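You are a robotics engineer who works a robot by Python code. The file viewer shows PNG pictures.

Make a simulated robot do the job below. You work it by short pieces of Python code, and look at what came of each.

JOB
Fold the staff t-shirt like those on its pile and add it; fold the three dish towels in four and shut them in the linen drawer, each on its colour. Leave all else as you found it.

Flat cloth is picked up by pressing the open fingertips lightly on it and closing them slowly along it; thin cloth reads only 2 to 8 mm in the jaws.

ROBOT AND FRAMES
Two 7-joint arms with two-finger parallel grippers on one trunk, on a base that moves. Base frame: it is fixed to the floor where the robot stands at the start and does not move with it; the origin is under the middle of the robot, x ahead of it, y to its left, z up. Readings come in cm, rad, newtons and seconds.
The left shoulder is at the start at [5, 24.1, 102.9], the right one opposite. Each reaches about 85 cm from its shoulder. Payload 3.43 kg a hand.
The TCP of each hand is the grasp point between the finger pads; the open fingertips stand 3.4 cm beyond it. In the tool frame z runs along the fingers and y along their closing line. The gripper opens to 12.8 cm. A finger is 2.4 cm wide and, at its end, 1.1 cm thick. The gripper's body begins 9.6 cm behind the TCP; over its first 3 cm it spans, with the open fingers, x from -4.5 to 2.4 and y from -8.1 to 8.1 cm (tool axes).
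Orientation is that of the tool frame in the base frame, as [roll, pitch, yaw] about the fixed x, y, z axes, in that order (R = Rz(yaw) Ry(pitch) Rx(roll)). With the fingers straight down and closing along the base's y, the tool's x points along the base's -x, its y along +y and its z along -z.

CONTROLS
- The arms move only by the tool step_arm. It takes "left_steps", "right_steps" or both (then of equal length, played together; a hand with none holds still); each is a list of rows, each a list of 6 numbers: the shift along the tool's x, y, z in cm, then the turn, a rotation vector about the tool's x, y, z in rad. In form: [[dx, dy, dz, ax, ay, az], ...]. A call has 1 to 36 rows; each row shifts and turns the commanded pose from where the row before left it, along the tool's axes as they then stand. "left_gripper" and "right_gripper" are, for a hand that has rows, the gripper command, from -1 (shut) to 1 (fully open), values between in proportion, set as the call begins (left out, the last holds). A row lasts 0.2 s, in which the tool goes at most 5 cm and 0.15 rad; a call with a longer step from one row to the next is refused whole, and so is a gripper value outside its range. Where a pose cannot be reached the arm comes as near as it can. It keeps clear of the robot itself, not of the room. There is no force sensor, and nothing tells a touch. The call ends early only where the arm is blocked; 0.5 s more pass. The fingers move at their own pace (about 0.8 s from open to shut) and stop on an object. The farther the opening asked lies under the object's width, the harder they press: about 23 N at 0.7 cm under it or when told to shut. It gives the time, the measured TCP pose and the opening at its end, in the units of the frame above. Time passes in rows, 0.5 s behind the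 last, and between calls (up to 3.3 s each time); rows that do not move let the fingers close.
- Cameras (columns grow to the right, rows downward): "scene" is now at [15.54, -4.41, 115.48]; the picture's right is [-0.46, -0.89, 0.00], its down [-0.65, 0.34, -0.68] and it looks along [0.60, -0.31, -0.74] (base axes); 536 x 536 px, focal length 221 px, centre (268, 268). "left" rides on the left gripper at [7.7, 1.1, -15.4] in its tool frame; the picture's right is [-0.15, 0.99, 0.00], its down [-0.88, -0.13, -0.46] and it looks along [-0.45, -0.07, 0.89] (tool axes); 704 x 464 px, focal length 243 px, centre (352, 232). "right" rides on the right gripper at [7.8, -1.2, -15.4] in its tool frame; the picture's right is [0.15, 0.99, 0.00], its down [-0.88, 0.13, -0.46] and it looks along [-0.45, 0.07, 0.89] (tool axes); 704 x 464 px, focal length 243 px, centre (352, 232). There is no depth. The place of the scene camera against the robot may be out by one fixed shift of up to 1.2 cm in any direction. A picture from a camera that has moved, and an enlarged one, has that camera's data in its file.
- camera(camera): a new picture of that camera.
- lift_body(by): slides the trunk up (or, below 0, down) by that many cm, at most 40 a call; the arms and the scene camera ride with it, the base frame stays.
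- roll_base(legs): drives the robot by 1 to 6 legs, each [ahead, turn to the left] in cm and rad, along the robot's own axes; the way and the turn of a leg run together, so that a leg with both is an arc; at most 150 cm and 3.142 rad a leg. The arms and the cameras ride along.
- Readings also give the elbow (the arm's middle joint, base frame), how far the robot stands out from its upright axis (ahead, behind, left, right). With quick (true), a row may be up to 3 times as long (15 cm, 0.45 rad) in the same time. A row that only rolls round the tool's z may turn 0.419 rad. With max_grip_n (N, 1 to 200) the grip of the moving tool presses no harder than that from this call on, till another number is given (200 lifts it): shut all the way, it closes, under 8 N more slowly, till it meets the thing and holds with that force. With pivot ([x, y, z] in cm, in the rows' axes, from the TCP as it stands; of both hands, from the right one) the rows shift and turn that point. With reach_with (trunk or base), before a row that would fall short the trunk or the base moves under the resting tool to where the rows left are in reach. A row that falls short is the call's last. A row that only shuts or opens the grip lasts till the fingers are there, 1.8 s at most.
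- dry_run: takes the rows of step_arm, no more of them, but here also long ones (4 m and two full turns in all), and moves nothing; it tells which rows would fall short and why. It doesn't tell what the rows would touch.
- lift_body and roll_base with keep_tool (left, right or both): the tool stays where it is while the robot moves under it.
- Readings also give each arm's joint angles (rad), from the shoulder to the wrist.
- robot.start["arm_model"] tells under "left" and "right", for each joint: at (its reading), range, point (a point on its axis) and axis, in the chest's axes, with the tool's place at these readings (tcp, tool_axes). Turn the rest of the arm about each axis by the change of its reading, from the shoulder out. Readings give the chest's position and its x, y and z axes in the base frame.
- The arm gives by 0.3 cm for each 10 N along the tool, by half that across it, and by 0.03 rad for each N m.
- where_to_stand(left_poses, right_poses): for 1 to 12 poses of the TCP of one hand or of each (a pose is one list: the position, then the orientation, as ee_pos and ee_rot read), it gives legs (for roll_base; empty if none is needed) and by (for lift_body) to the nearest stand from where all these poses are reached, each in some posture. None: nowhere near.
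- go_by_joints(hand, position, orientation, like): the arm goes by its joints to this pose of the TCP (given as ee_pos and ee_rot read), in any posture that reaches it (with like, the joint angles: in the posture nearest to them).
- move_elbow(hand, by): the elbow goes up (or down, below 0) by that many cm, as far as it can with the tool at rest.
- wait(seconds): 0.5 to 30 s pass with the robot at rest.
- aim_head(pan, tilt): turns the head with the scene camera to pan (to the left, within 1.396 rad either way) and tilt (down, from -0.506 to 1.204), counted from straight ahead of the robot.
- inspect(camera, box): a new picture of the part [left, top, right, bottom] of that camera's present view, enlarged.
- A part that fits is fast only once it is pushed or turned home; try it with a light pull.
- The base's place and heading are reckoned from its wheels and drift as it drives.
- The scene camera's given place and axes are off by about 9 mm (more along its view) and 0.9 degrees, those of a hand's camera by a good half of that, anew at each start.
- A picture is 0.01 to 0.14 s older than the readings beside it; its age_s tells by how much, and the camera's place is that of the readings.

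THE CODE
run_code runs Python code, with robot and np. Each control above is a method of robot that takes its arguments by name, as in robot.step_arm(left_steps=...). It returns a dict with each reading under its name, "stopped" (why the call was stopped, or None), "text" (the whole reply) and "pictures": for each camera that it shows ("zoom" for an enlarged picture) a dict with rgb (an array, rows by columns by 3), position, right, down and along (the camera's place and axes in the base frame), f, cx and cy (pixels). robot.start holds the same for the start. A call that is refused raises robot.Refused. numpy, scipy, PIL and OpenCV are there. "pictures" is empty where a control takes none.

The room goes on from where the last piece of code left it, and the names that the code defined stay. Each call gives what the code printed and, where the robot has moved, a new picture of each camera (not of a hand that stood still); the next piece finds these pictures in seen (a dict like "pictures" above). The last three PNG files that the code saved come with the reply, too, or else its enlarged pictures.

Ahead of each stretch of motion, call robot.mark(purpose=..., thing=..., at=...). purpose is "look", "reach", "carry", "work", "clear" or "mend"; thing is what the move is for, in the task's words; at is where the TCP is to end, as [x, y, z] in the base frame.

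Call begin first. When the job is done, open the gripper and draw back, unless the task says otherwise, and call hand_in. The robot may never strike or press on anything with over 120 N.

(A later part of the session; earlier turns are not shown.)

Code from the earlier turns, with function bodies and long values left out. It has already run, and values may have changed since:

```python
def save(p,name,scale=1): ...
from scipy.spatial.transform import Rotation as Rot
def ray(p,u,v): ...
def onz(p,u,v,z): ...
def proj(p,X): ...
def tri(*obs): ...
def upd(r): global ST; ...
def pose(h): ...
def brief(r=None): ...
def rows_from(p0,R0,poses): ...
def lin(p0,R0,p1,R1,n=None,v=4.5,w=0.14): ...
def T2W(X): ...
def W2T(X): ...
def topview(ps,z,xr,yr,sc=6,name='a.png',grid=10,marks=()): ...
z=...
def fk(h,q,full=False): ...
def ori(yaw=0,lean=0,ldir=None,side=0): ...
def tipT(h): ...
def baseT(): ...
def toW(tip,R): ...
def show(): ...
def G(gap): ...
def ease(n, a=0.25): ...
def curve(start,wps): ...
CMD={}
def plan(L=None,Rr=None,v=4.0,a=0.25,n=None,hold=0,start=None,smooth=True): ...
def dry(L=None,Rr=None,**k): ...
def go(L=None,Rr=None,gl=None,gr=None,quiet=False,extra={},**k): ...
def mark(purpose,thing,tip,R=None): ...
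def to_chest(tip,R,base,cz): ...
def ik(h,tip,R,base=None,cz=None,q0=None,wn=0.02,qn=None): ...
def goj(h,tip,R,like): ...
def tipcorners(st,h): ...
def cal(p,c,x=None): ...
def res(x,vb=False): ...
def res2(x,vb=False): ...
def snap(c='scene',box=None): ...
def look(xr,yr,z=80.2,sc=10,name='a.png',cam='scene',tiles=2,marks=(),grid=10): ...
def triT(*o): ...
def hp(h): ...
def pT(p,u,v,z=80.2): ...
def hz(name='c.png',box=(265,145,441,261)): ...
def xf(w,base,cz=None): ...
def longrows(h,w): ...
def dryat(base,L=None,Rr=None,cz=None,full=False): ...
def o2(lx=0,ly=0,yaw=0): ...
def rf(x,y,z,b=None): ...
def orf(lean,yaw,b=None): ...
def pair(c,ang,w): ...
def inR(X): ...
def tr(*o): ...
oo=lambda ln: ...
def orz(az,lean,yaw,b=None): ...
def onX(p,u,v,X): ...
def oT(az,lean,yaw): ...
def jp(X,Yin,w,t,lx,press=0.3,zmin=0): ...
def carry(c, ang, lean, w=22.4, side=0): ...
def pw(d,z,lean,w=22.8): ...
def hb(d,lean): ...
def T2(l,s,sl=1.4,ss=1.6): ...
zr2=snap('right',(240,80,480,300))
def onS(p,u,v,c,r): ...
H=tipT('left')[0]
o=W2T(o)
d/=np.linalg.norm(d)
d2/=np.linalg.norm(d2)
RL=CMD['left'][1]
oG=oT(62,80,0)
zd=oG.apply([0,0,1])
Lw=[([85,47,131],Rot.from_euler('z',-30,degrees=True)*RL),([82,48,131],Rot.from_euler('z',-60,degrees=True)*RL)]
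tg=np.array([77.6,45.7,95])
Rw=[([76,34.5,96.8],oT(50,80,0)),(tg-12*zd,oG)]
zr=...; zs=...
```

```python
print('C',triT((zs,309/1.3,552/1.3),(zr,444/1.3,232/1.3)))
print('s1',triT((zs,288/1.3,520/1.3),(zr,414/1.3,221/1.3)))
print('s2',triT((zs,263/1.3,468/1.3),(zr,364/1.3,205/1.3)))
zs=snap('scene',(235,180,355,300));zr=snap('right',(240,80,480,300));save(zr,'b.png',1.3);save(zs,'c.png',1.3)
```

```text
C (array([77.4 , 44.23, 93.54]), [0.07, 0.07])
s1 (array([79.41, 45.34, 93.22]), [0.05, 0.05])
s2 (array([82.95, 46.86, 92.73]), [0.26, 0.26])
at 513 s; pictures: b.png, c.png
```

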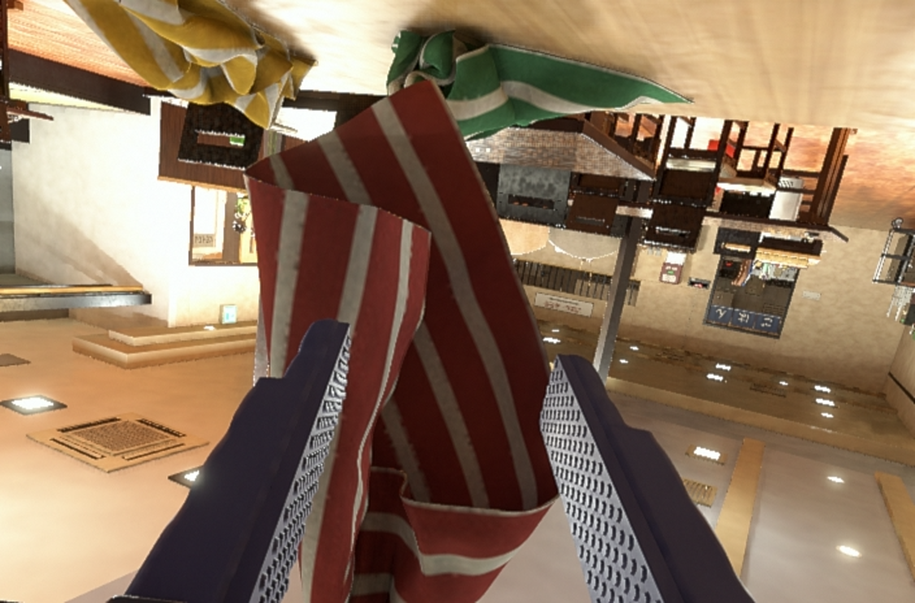

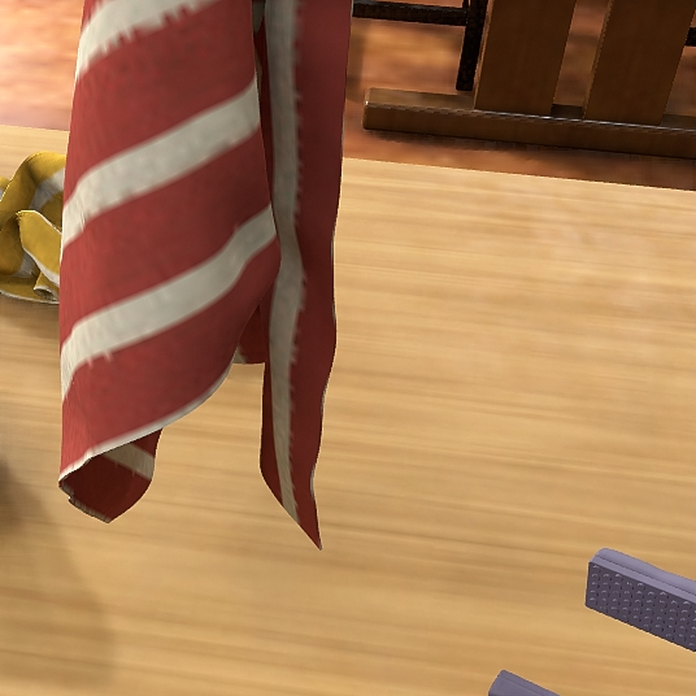

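```python
oG=oT(50,82,0);zd=oG.apply([0,0,1]);tg=np.array([79.8,45.9,94.8])
Rw=[(tg-6*zd,oG),(tg,oG)]
if dry(None,Rw,v=2.4,start=CMD):
    mark('reach','red dish towel',tg,oG)
    go(None,Rw,v=2.4,start=CMD,quiet=True)
    go(None,Rw[-1:],gr=0,n=1,hold=5,start=CMD)
    zr=snap('right',(280,130,460,250));save(zr,'b.png',1.1)
    zs=snap('scene',(250,220,330,300));save(zs,'c.png',1.3)
```

```text
7 rows: every row is in reach
 err right [-0.12  0.06 -0.2 ] 0.2 deg
t 516.9 stopped None baseT [27.96 39.59  0.04] chest z 120.77
  left tip [ 81.92  47.94 131.07] z [ 0.21 -0.52 -0.83] x [-0.06  0.84 -0.54] gap 0.23 elb [ 57.  76. 135.] q [ 2.08  0.42 -1.31  1.03  2.06 -1.66 -0.66]
  right tip [79.68 45.96 94.6 ] z [ 0.64  0.76 -0.14] x [-0.09 -0.11 -0.99] gap 0.19 elb [ 50.  -2. 100.] q [ 0.61  0.68 -1.21  1.96 -0.39 -0.35  1.22]
at 517 s; pictures: scene, right, b.png, c.png
```

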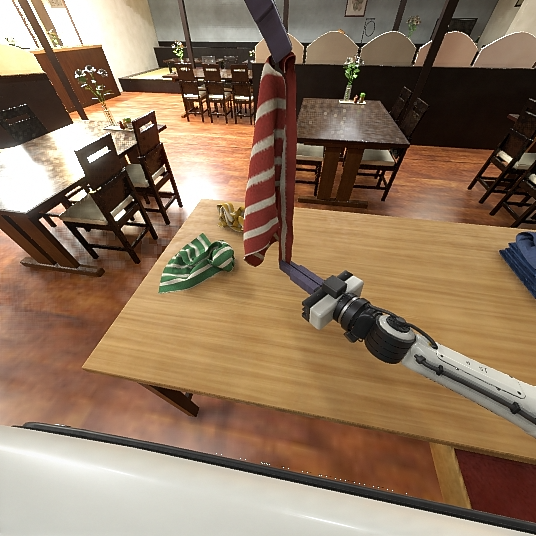

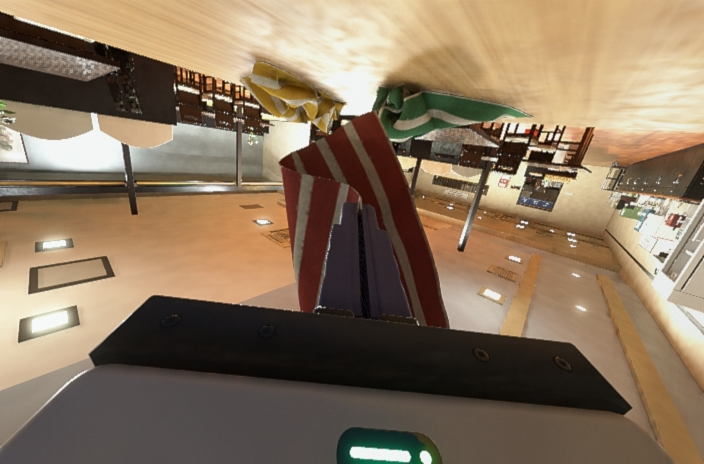

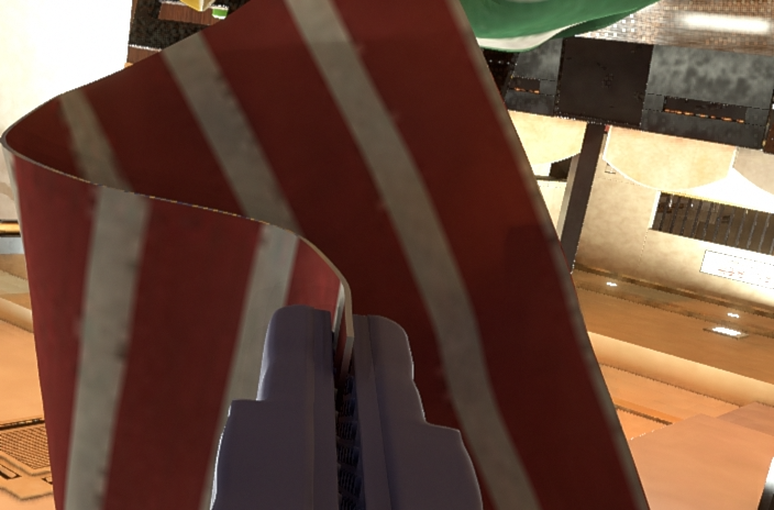

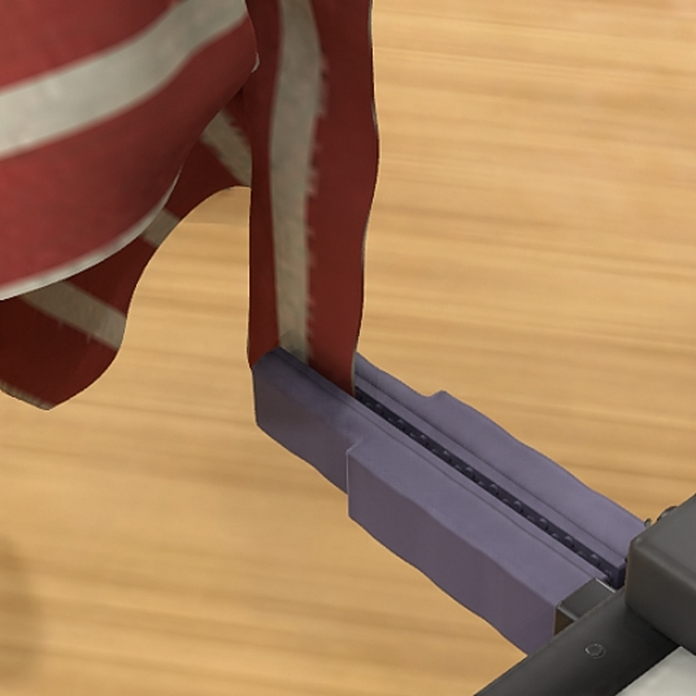

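```python
Lw=[([77,51,132],o2(10,-30,-88)),([69,50.5,127],o2(5,-28,-90)),([61,46.5,115.5],o2(0,-25,-90))]
Rw=[([76,36,101],oT(58,62,0)),([70,22,107.5],oT(75,30,0)),([61,10.7,114.5],o2(0,3,90))]
if dry(Lw,Rw,v=3.6,start=CMD):
    mark('work','red dish towel',*Rw[-1])
    go(Lw,Rw,v=3.6,start=CMD,hold=3)
    p=snap('scene');save(p,'a.png',1.6)
```

```text
16 rows: every row is in reach
 err left [-0.17 -0.11 -0.1 ] 0.3 deg
 err right [-0.15 -0.01 -0.13] 0.2 deg
t 521.3 stopped None baseT [27.96 39.59  0.04] chest z 120.82
  left tip [ 60.83  46.39 115.4 ] z [-0.   -0.43 -0.9 ] x [-0.    0.9  -0.43] gap 0.23 elb [ 53.  85. 130.] q [ 1.95  0.77 -1.33  2.05  2.17 -1.45 -0.22]
  right tip [ 60.85  10.69 114.37] z [ 0.    0.05 -1.  ] x [-0.   -1.   -0.05] gap 0.19 elb [ 43. -12. 130.] q [ 2.47  1.23 -1.84  2.09  2.16 -1.88 -0.6 ]
at 522 s; pictures: scene, right, left, a.png
```

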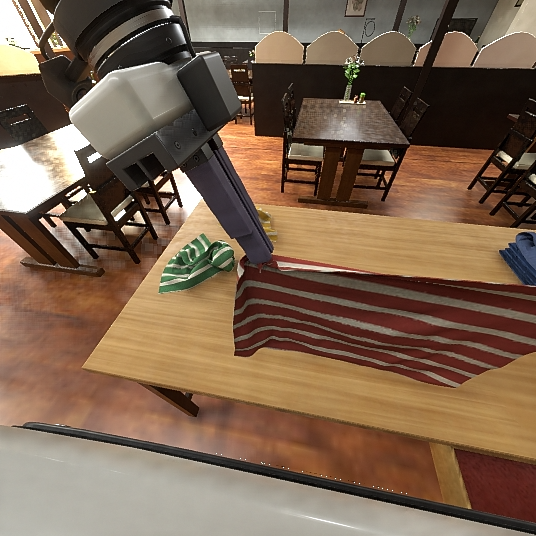

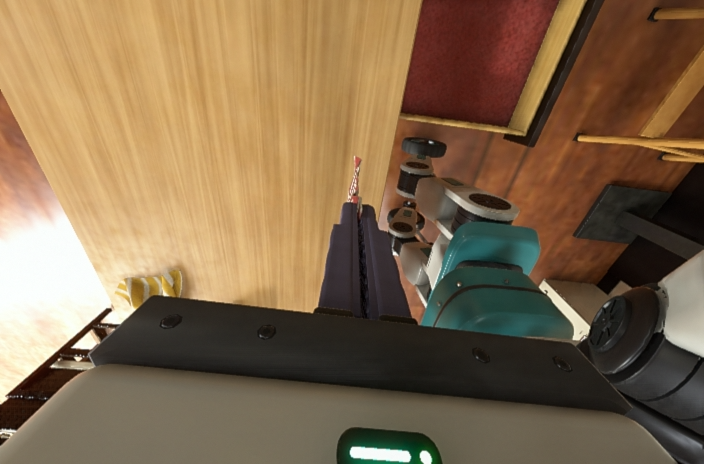

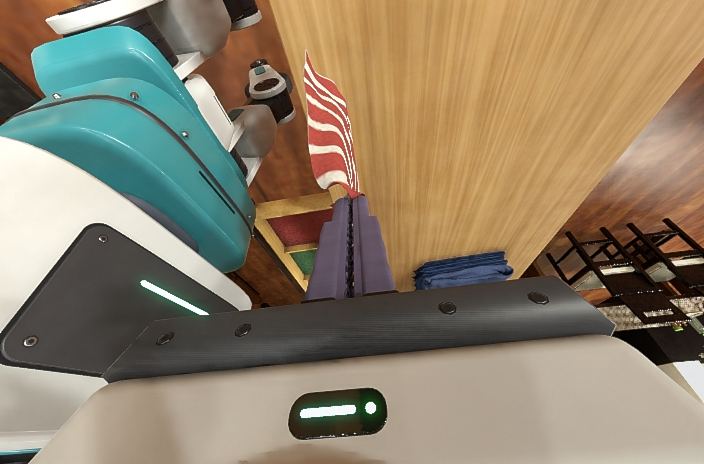

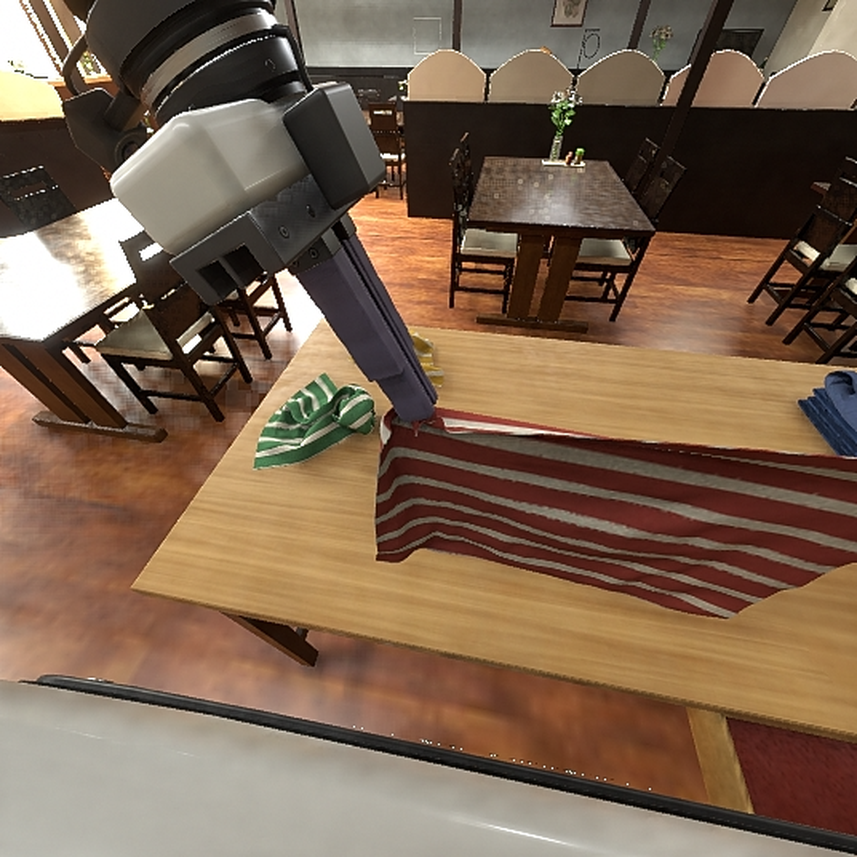

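```python
import inspect as _i
show()
print(baseT(), tipT('left'), tipT('right'))
p=snap('scene',None) if True else None
save(p,'a.png',2)
```

```text
t 521.3 stopped None baseT [27.96 39.59  0.04] chest z 120.82
  left tip [ 60.83  46.39 115.4 ] z [-0.   -0.43 -0.9 ] x [-0.    0.9  -0.43] gap 0.23 elb [ 53.  85. 130.] q [ 1.95  0.77 -1.33  2.05  2.17 -1.45 -0.22]
  right tip [ 60.85  10.69 114.37] z [ 0.    0.05 -1.  ] x [-0.   -1.   -0.05] gap 0.19 elb [ 43. -12. 130.] q [ 2.47  1.23 -1.84  2.09  2.16 -1.88 -0.6 ]
[27.96 39.59  0.05] (array([ 60.83,  46.39, 115.4 ]), Rotation.from_matrix(array([[-0.  ,  1.  , -0.  ],
                            [ 0.9 ,  0.  , -0.43],
                            [-0.43, -0.  , -0.9 ]]))) (array([ 60.85,  10.69, 114.37]), Rotation.from_matrix(array([[-0.  , -1.  ,  0.  ],
                            [-1.  ,  0.  ,  0.05],
                            [-0.05, -0.  , -1.  ]])))
at 523 s; pictures: a.png
```

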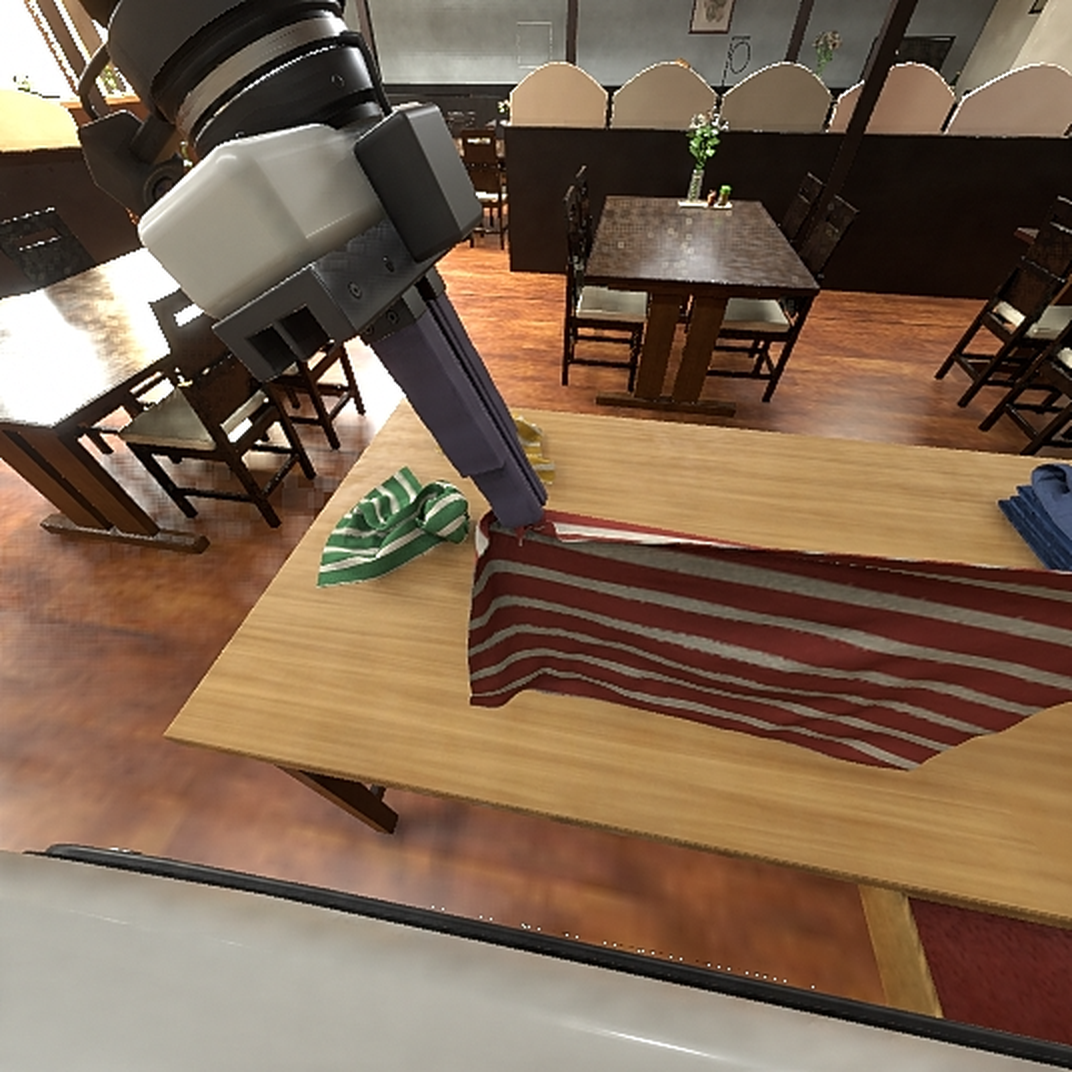

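```python
robot.mark(purpose='look',thing='red dish towel',at=[float(v) for v in T2W(np.array([61,28,112.]))])
upd(robot.aim_head(pan=-0.3,tilt=0.9))
ps=snap('scene'); pl=snap('left'); pr=snap('right')
save(ps,'a.png',2); save(pl,'b.png',1.5); save(pr,'c.png',1.5)
```

```text
at 525 s; pictures: scene, a.png, b.png, c.png
```

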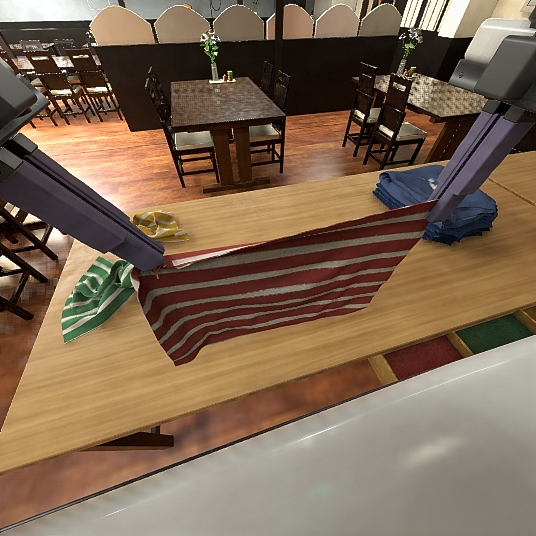

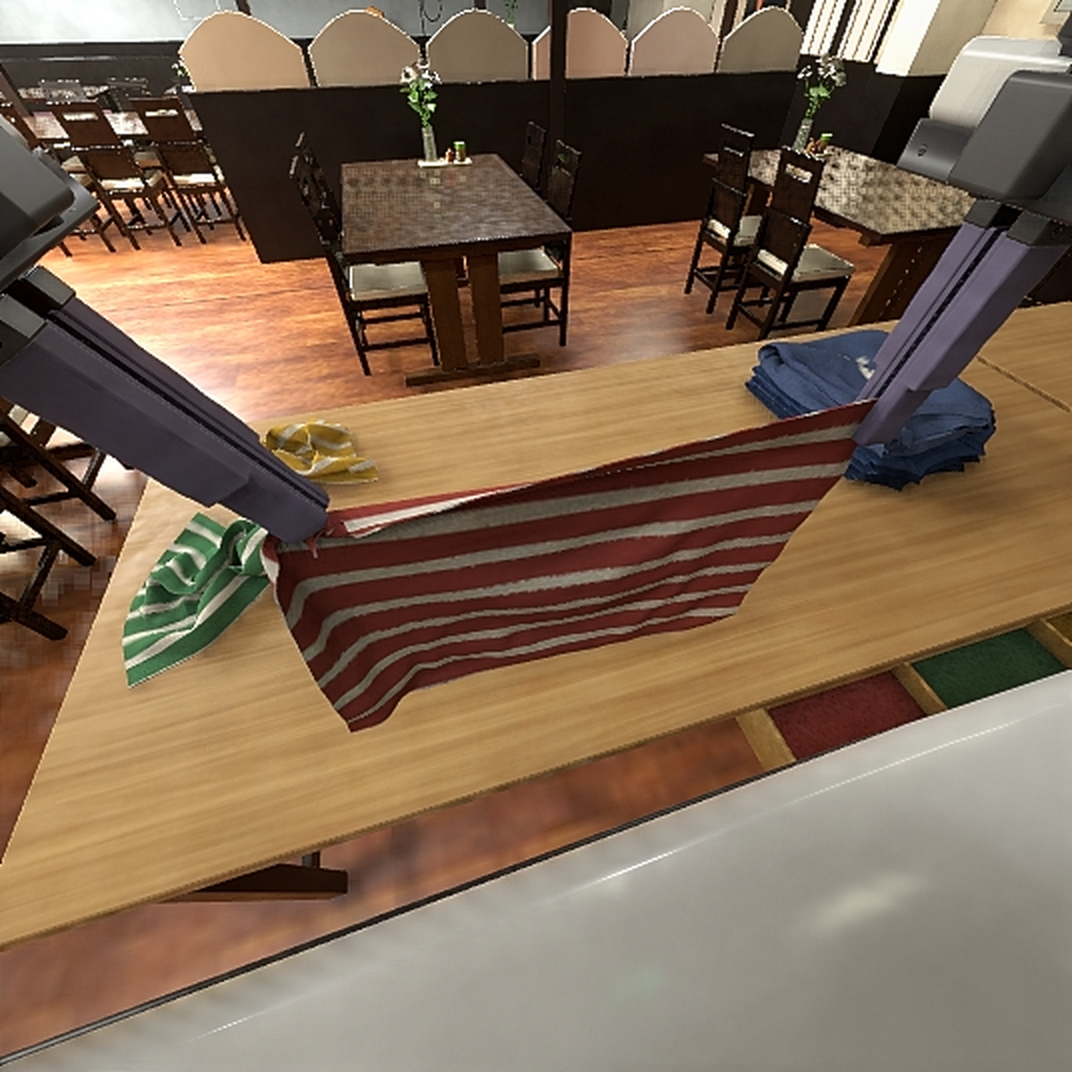

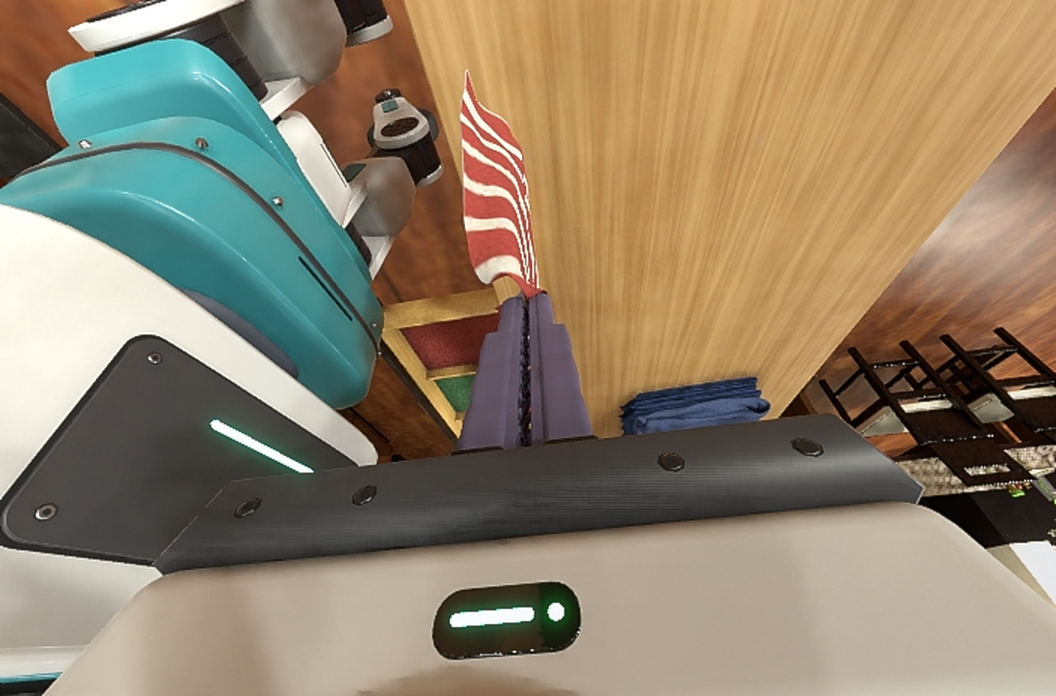

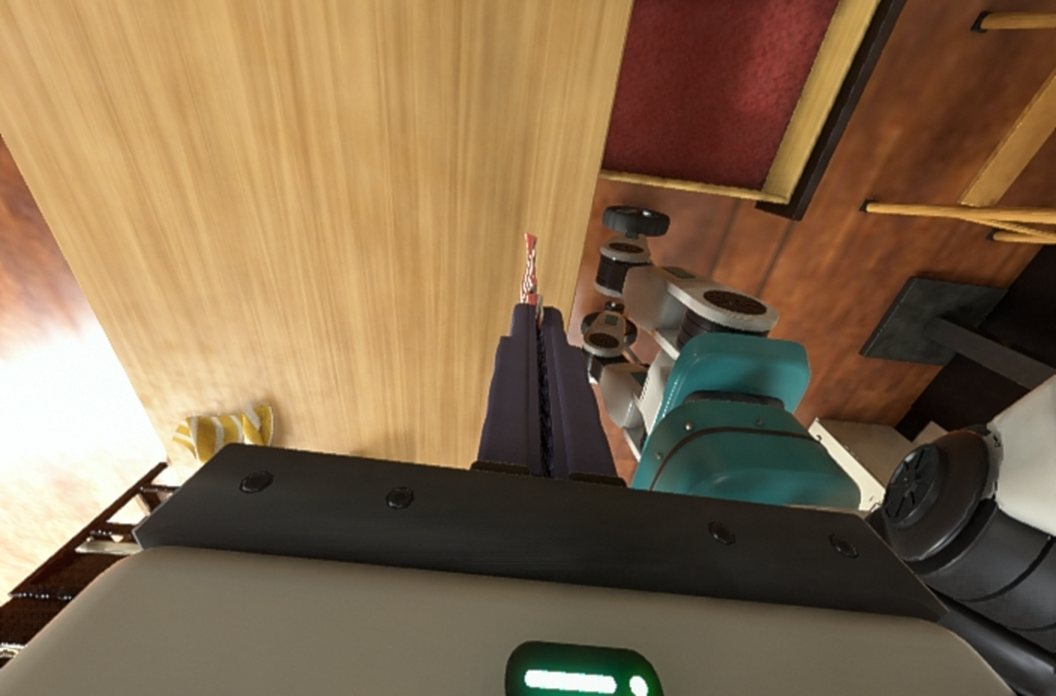

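```python
print(triT((ps,353/2,731/2),(pl,467/1.5,70/1.5)))
print(triT((ps,736/2,614/2),(pr,530/1.5,233/1.5)))
for u,v in [(380,724),(410,690),(560,645),(700,622),(872,398),(860,440),(266,542),(330,512)]:
    print((u,v), onX(ps,u/2,v/2,61.0))
import types
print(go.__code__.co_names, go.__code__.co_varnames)
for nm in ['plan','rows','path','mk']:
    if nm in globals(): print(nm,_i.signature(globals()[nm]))
z=snap('scene',(110,200,230,380)); save(z,'a.png',1)
```

```text
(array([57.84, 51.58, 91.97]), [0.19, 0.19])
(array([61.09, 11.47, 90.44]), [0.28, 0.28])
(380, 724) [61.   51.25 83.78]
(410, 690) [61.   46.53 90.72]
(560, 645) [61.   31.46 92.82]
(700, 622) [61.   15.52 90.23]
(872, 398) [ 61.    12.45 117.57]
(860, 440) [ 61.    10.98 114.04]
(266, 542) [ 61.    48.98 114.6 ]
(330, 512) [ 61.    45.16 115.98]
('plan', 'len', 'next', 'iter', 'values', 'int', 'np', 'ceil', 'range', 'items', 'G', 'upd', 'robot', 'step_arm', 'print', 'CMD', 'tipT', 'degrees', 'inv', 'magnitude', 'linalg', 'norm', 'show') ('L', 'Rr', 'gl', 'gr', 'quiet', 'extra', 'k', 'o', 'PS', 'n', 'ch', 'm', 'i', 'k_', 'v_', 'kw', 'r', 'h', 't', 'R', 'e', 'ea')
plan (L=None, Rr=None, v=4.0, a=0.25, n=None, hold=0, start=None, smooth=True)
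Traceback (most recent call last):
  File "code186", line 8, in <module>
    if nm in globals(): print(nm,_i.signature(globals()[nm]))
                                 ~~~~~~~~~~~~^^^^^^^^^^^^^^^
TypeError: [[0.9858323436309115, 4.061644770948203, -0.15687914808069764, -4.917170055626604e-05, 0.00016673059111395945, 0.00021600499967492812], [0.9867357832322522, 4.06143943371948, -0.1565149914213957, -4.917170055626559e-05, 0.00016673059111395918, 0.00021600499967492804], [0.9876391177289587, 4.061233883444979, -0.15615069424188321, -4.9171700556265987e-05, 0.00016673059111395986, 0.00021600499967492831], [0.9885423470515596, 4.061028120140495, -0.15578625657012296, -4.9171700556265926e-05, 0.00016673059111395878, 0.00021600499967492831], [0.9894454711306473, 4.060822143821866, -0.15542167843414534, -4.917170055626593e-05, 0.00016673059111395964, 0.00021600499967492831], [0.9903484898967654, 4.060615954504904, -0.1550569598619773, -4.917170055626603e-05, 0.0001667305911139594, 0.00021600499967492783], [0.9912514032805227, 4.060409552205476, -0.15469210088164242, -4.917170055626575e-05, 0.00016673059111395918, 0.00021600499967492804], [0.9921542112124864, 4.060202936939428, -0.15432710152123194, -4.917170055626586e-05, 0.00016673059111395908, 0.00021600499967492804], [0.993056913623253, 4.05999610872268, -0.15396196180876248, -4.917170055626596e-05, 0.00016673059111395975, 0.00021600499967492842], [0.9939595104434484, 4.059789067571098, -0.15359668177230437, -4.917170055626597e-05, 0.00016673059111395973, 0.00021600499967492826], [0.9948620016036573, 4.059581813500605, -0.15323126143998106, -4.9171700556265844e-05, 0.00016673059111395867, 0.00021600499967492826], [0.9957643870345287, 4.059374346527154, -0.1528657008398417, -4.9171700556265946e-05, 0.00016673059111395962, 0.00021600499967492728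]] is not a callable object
at 525 s; pictures: none, as the robot has not moved
```

```python
YL,YR=46.5,10.7
def pair(X,z,lx,dzl=-0.2,dXl=0,dY=0):
    return ([X+dXl,YL+dY,z+dzl],o2(lx,-25,-90)),([X,YR+dY,z],o2(lx,3,90))
W=[pair(64,105,0,0.0),pair(72,99,0),pair(80.5,92,0),pair(88,85.5,0)]
W2=[pair(83,91,12),pair(77,91,28),pair(72.5,87,42),pair(70.5,83,45)]
dry([w[0] for w in W+W2],[w[1] for w in W+W2],start=CMD)
print(CMD)
```

```text
22 rows: every row is in reach
{'right': (array([ 61. ,  10.7, 114.5]), Rotation.from_matrix(array([[-0.  , -1.  , -0.  ],
                            [-1.  ,  0.  ,  0.05],
                            [-0.05,  0.  , -1.  ]]))), 'left': (array([ 61. ,  46.5, 115.5]), Rotation.from_matrix(array([[-0.  ,  1.  ,  0.  ],
                            [ 0.91,  0.  , -0.42],
                            [-0.42,  0.  , -0.91]])))}
at 525 s; pictures: scene
```

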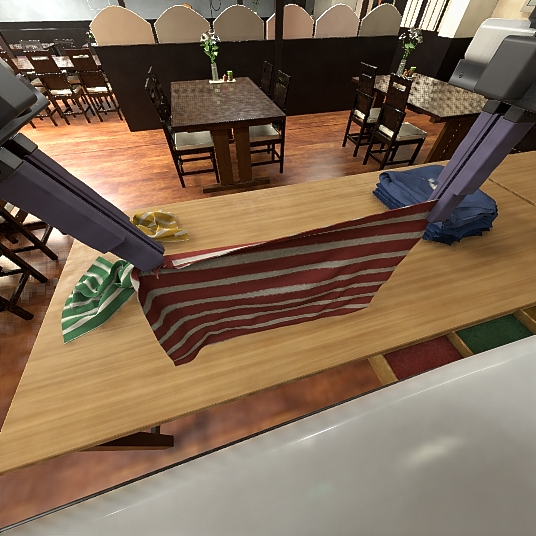

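```python
mark('work','red dish towel',W[-1][1][0],W[-1][1][1])
go([w[0] for w in W],[w[1] for w in W],start=CMD,v=3.0)
look((55,100),(0,60),sc=14,grid=5)
```

```text
err left [-0.24 -0.08  0.1 ] 0.3 deg
 err right [-0.32  0.12 -0.13] 0.2 deg
t 528.5 stopped None baseT [27.96 39.59  0.04] chest z 120.78
  left tip [87.76 46.42 85.4 ] z [-0.   -0.43 -0.9 ] x [-0.    0.9  -0.43] gap 0.24 elb [ 62.  72. 115.] q [ 1.37  0.27 -1.54  0.86  1.84 -1.21 -1.13]
  right tip [87.68 10.82 85.37] z [ 0.    0.06 -1.  ] x [-0.   -1.   -0.06] gap 0.19 elb [ 61.  -1. 122.] q [ 1.65  0.64 -2.04  1.07  1.89 -1.21 -1.18]
at 529 s; pictures: scene, right, left, a.png
```

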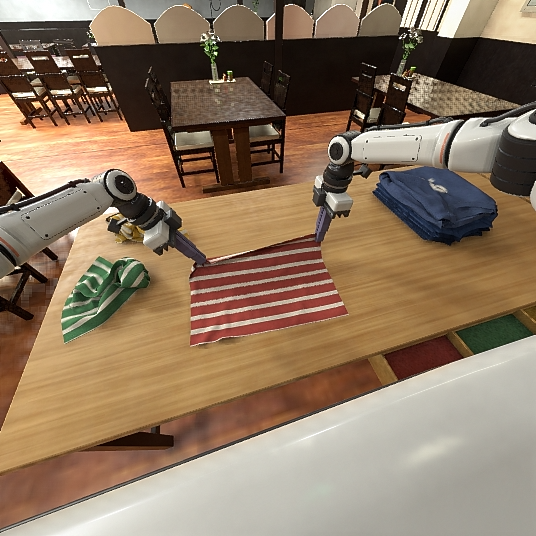

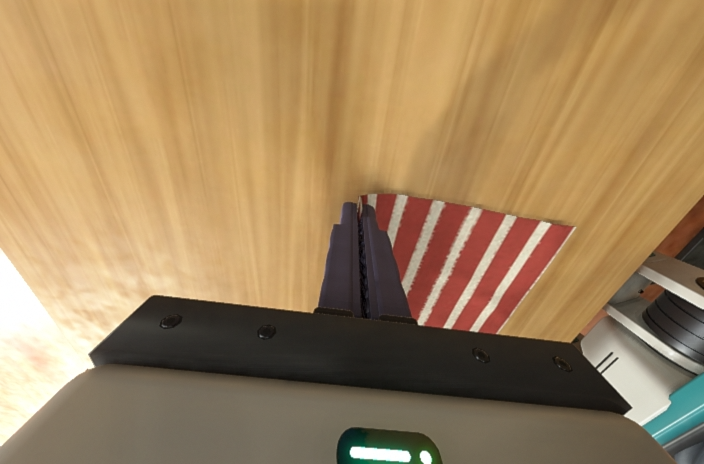

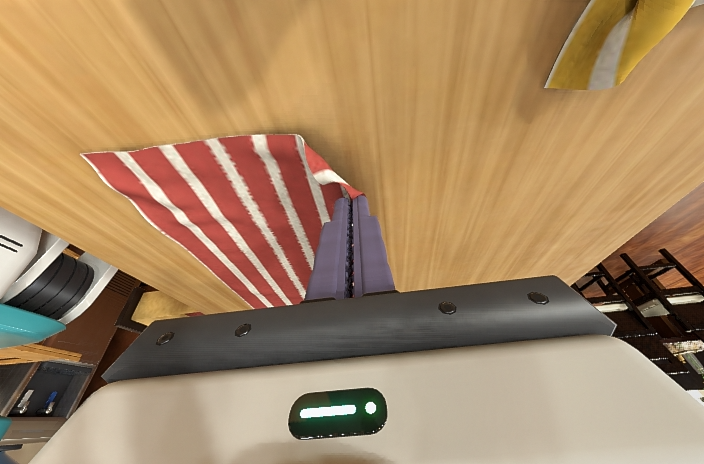

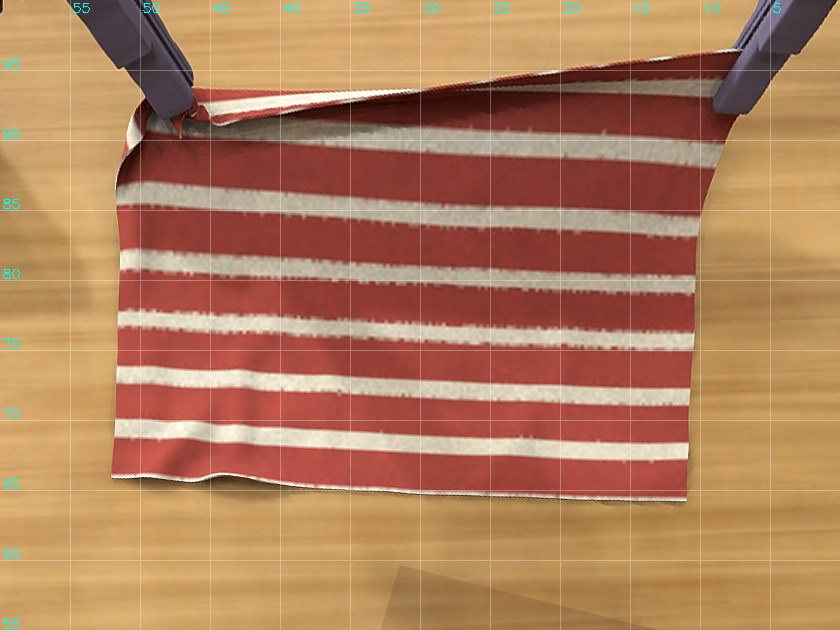

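```python
z=snap('scene',(180,235,260,295)); save(z,'a.png',1)
z2=snap('left',(270,110,400,230)); save(z2,'b.png',1)
print(z['rgb'].shape,z2['rgb'].shape)
```

```text
(536, 536, 3) (464, 704, 3)
at 529 s; pictures: a.png, b.png
```

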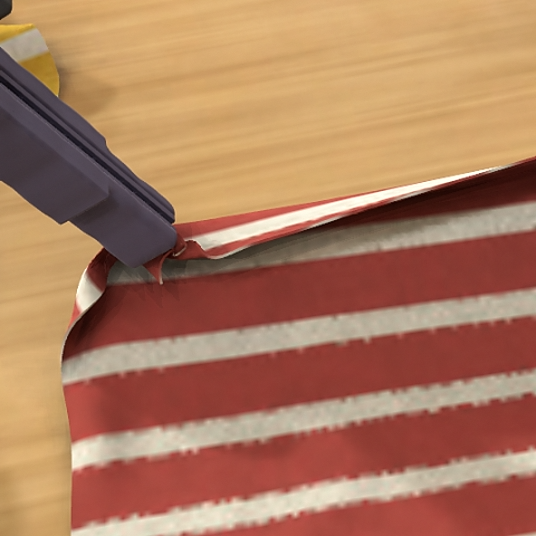

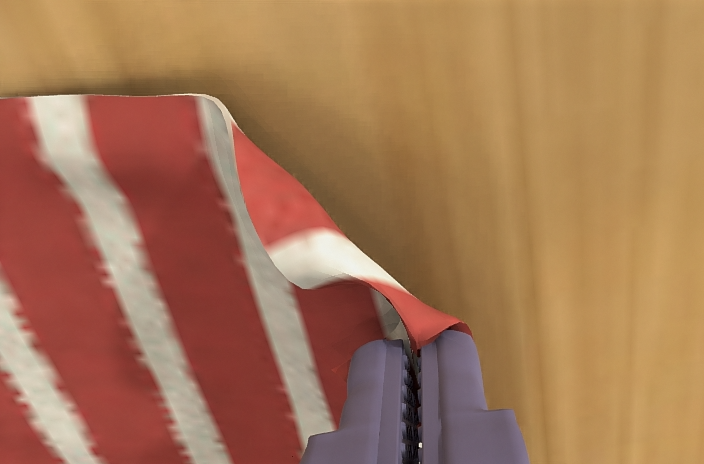

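```python
L=[([84,46.8,90.5],o2(0,-25,-90)),([78.5,47.1,91],o2(0,-25,-90)),([72.5,47.4,88],o2(0,-25,-90)),([69.3,47.5,84.2],o2(0,-25,-90))]
Rr=[([83,11.0,90.5],o2(12,3,90)),([77,11.3,91],o2(28,3,90)),([71,11.6,87.5],o2(42,3,90)),([68,11.7,83.6],o2(45,3,90))]
dry(L,Rr,start=CMD,v=2.5)
mark('work','red dish towel',Rr[-1][0],Rr[-1][1])
go(L,Rr,start=CMD,v=2.5)
look((55,90),(0,60),sc=14,grid=5)
```

```text
13 rows: every row is in reach
 err left [-0.13 -0.16 -0.04] 0.2 deg
 err right [-0.11  0.26 -0.19] 0.1 deg
t 531.5 stopped None baseT [27.96 39.59  0.04] chest z 120.76
  left tip [69.17 47.34 84.16] z [-0.   -0.43 -0.91] x [-0.    0.91 -0.43] gap 0.24 elb [ 55.  84. 115.] q [ 1.37  0.74 -1.71  1.87  1.57 -0.96 -0.54]
  right tip [67.89 11.96 83.41] z [ 0.71  0.04 -0.71] x [-0.   -1.   -0.05] gap 0.19 elb [ 42. -14. 117.] q [ 1.21  1.41 -2.13  2.47 -0.15 -1.05  0.23]
at 532 s; pictures: scene, right, left, a.png
```

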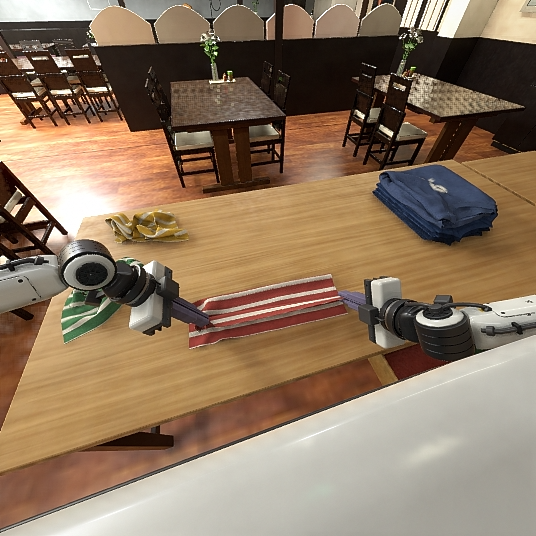

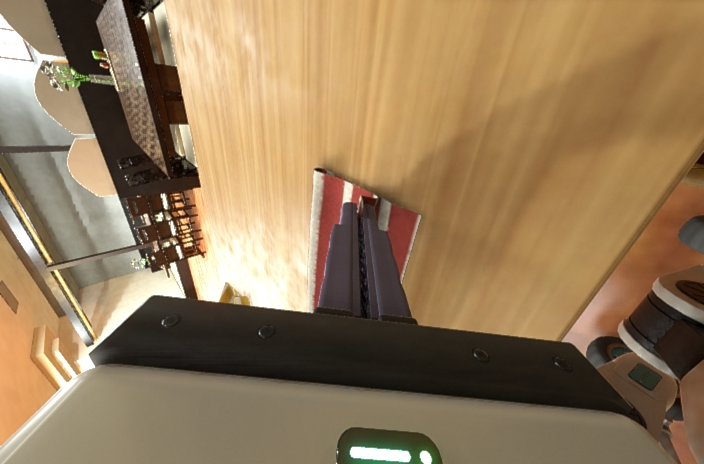

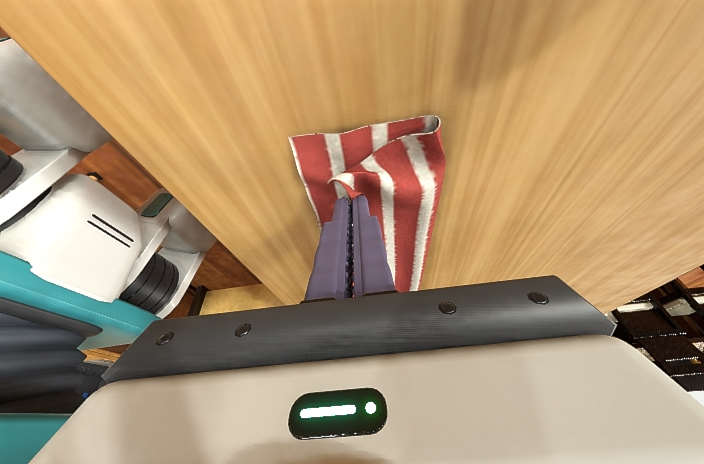

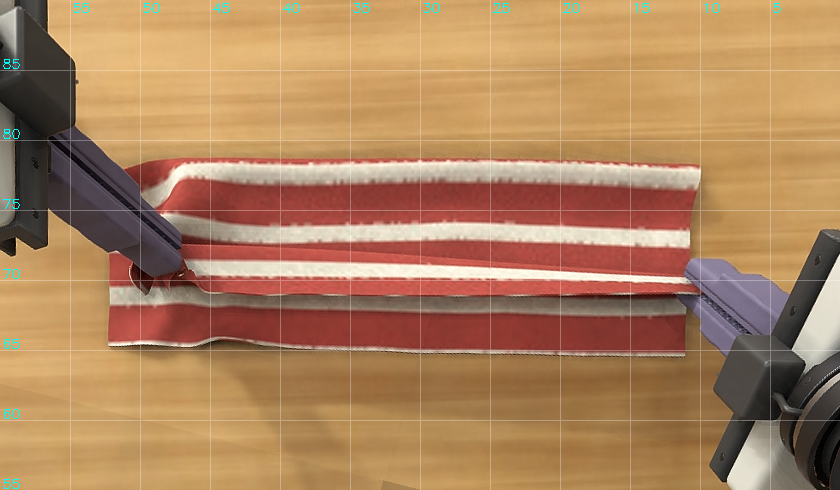

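```python
a=snap('right',(300,150,440,242)); save(a,'a.png',1)
b=snap('left',(275,100,455,220)); save(b,'b.png',1)
c=snap('scene',(300,260,370,330)); save(c,'c.png',1)
```

```text
at 532 s; pictures: a.png, b.png, c.png
```

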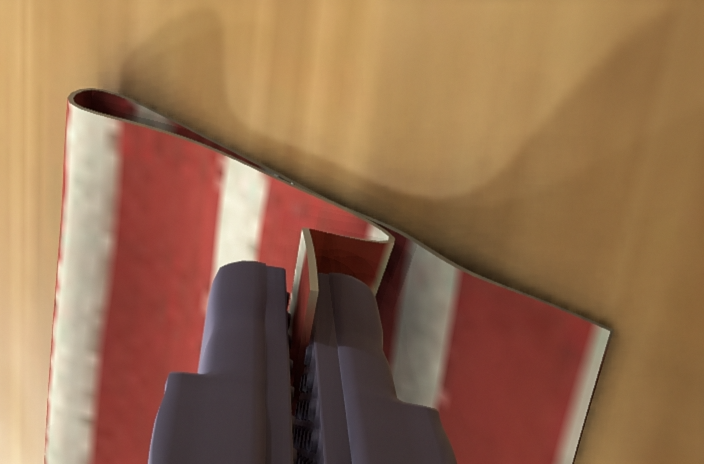

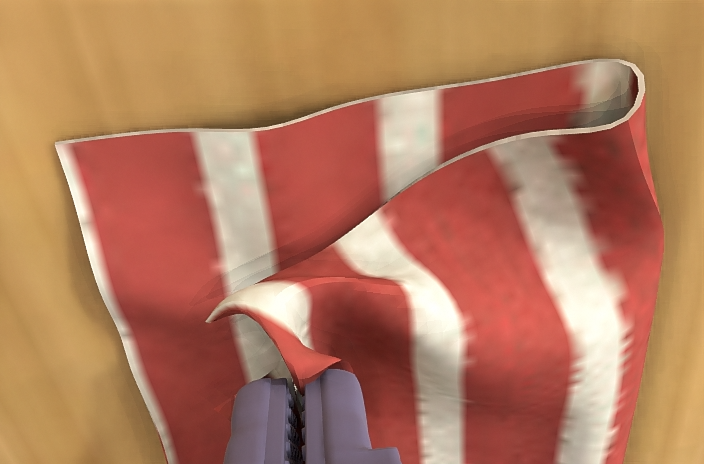

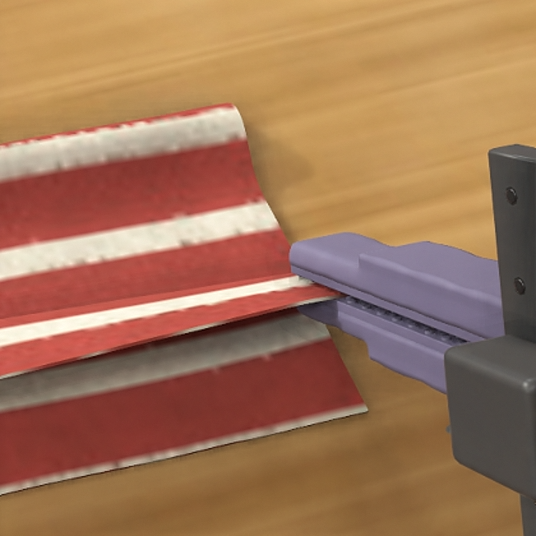

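```python
oL=o2(0,-25,-90); oR=o2(45,3,90)
L=[([75,47.5,88.5],oL),([83,47.3,90.5],oL),([80.5,47.5,87.5],oL),([75.5,47.7,85],oL),([70.8,47.8,83.2],oL)]
Rr=[([73,11.7,88],oR),([80.5,11.5,90],oR),([78.5,11.7,87.3],oR),([74,11.8,84.8],oR),([69.3,11.9,82.9],oR)]
dry(L,Rr,start=CMD,v=2.5)
mark('mend','red dish towel',Rr[-1][0],Rr[-1][1])
go(L,Rr,start=CMD,v=2.5)
look((55,90),(0,60),sc=14,grid=5)
a=snap('right',(300,150,440,242)); save(a,'b.png',1)
b=snap('left',(275,100,455,220)); save(b,'c.png',1)
```

```text
14 rows: every row is in reach
 err left [-0.01  0.    0.12] 0.3 deg
 err right [-0.15  0.14 -0.01] 0.2 deg
t 534.8 stopped None baseT [27.96 39.59  0.04] chest z 120.81
  left tip [70.79 47.8  83.32] z [-0.   -0.43 -0.9 ] x [ 0.    0.9  -0.43] gap 0.23 elb [ 55.  84. 115.] q [ 1.36  0.72 -1.71  1.8   1.6  -0.96 -0.61]
  right tip [69.15 12.04 82.89] z [ 0.71  0.04 -0.71] x [ 0.   -1.   -0.06] gap 0.19 elb [ 42. -14. 116.] q [ 1.18  1.37 -2.09  2.43 -0.13 -1.04  0.23]
at 535 s; pictures: scene, right, left, a.png, b.png, c.png
```

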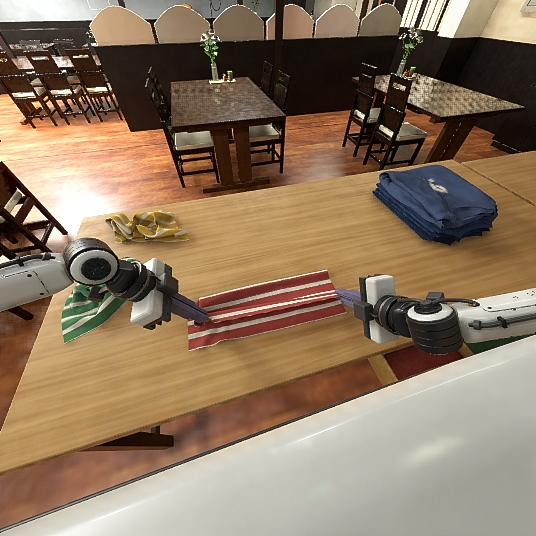

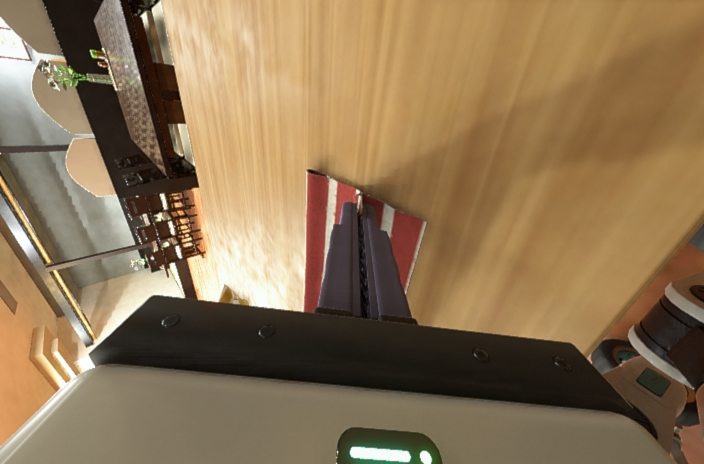

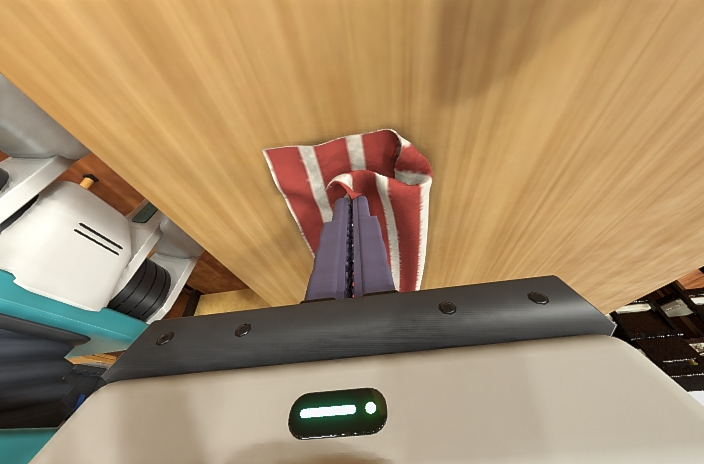

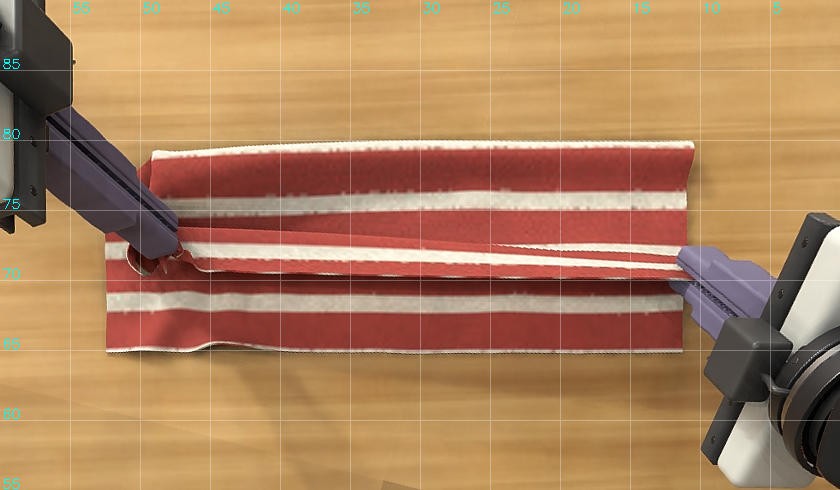

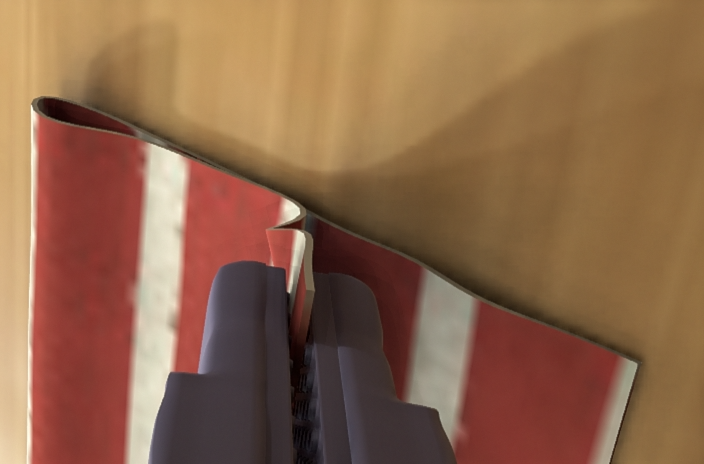

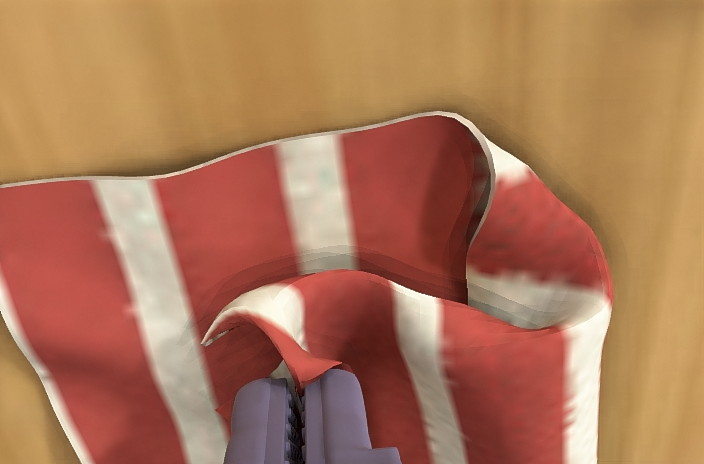

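```python
L=[([68.8,48.2,83.2],o2(-12,-25,-90))]
Rr=[([67.8,11.9,82.4],oR)]
mark('work','red dish towel',L[-1][0],L[-1][1])
go(L,Rr,start=CMD,v=1.5,quiet=True)
mark('clear','red dish towel',[68.8,49.5,86.5],o2(-5,-25,-90))
go([([68.8,48.2,83.2],o2(-12,-25,-90))],None,gl=3.5,start=CMD,n=3,quiet=True)
go([([68.8,49.7,86.5],o2(-5,-25,-90))],None,start=CMD,v=1.5)
look((55,90),(0,60),sc=14,grid=5)
b=snap('left',(255,100,455,232)); save(b,'c.png',1)
c=snap('scene',(175,290,245,360)); save(c,'b.png',1)
```

```text
err left [-0.11  0.16 -0.02] 0.2 deg
t 538.4 stopped None baseT [27.96 39.59  0.04] chest z 120.71
  left tip [68.69 49.86 86.48] z [-0.09 -0.42 -0.9 ] x [-0.    0.91 -0.42] gap 3.52 elb [ 54.  85. 117.] q [ 1.41  0.78 -1.68  1.83  1.74 -1.07 -0.68]
  right tip [67.61 11.85 82.41] z [ 0.71  0.04 -0.71] x [-0.   -1.   -0.05] gap 0.19 elb [ 42. -14. 117.] q [ 1.14  1.38 -2.1   2.44 -0.2  -1.06  0.27]
at 538 s; pictures: scene, right, left, a.png, c.png, b.png
```

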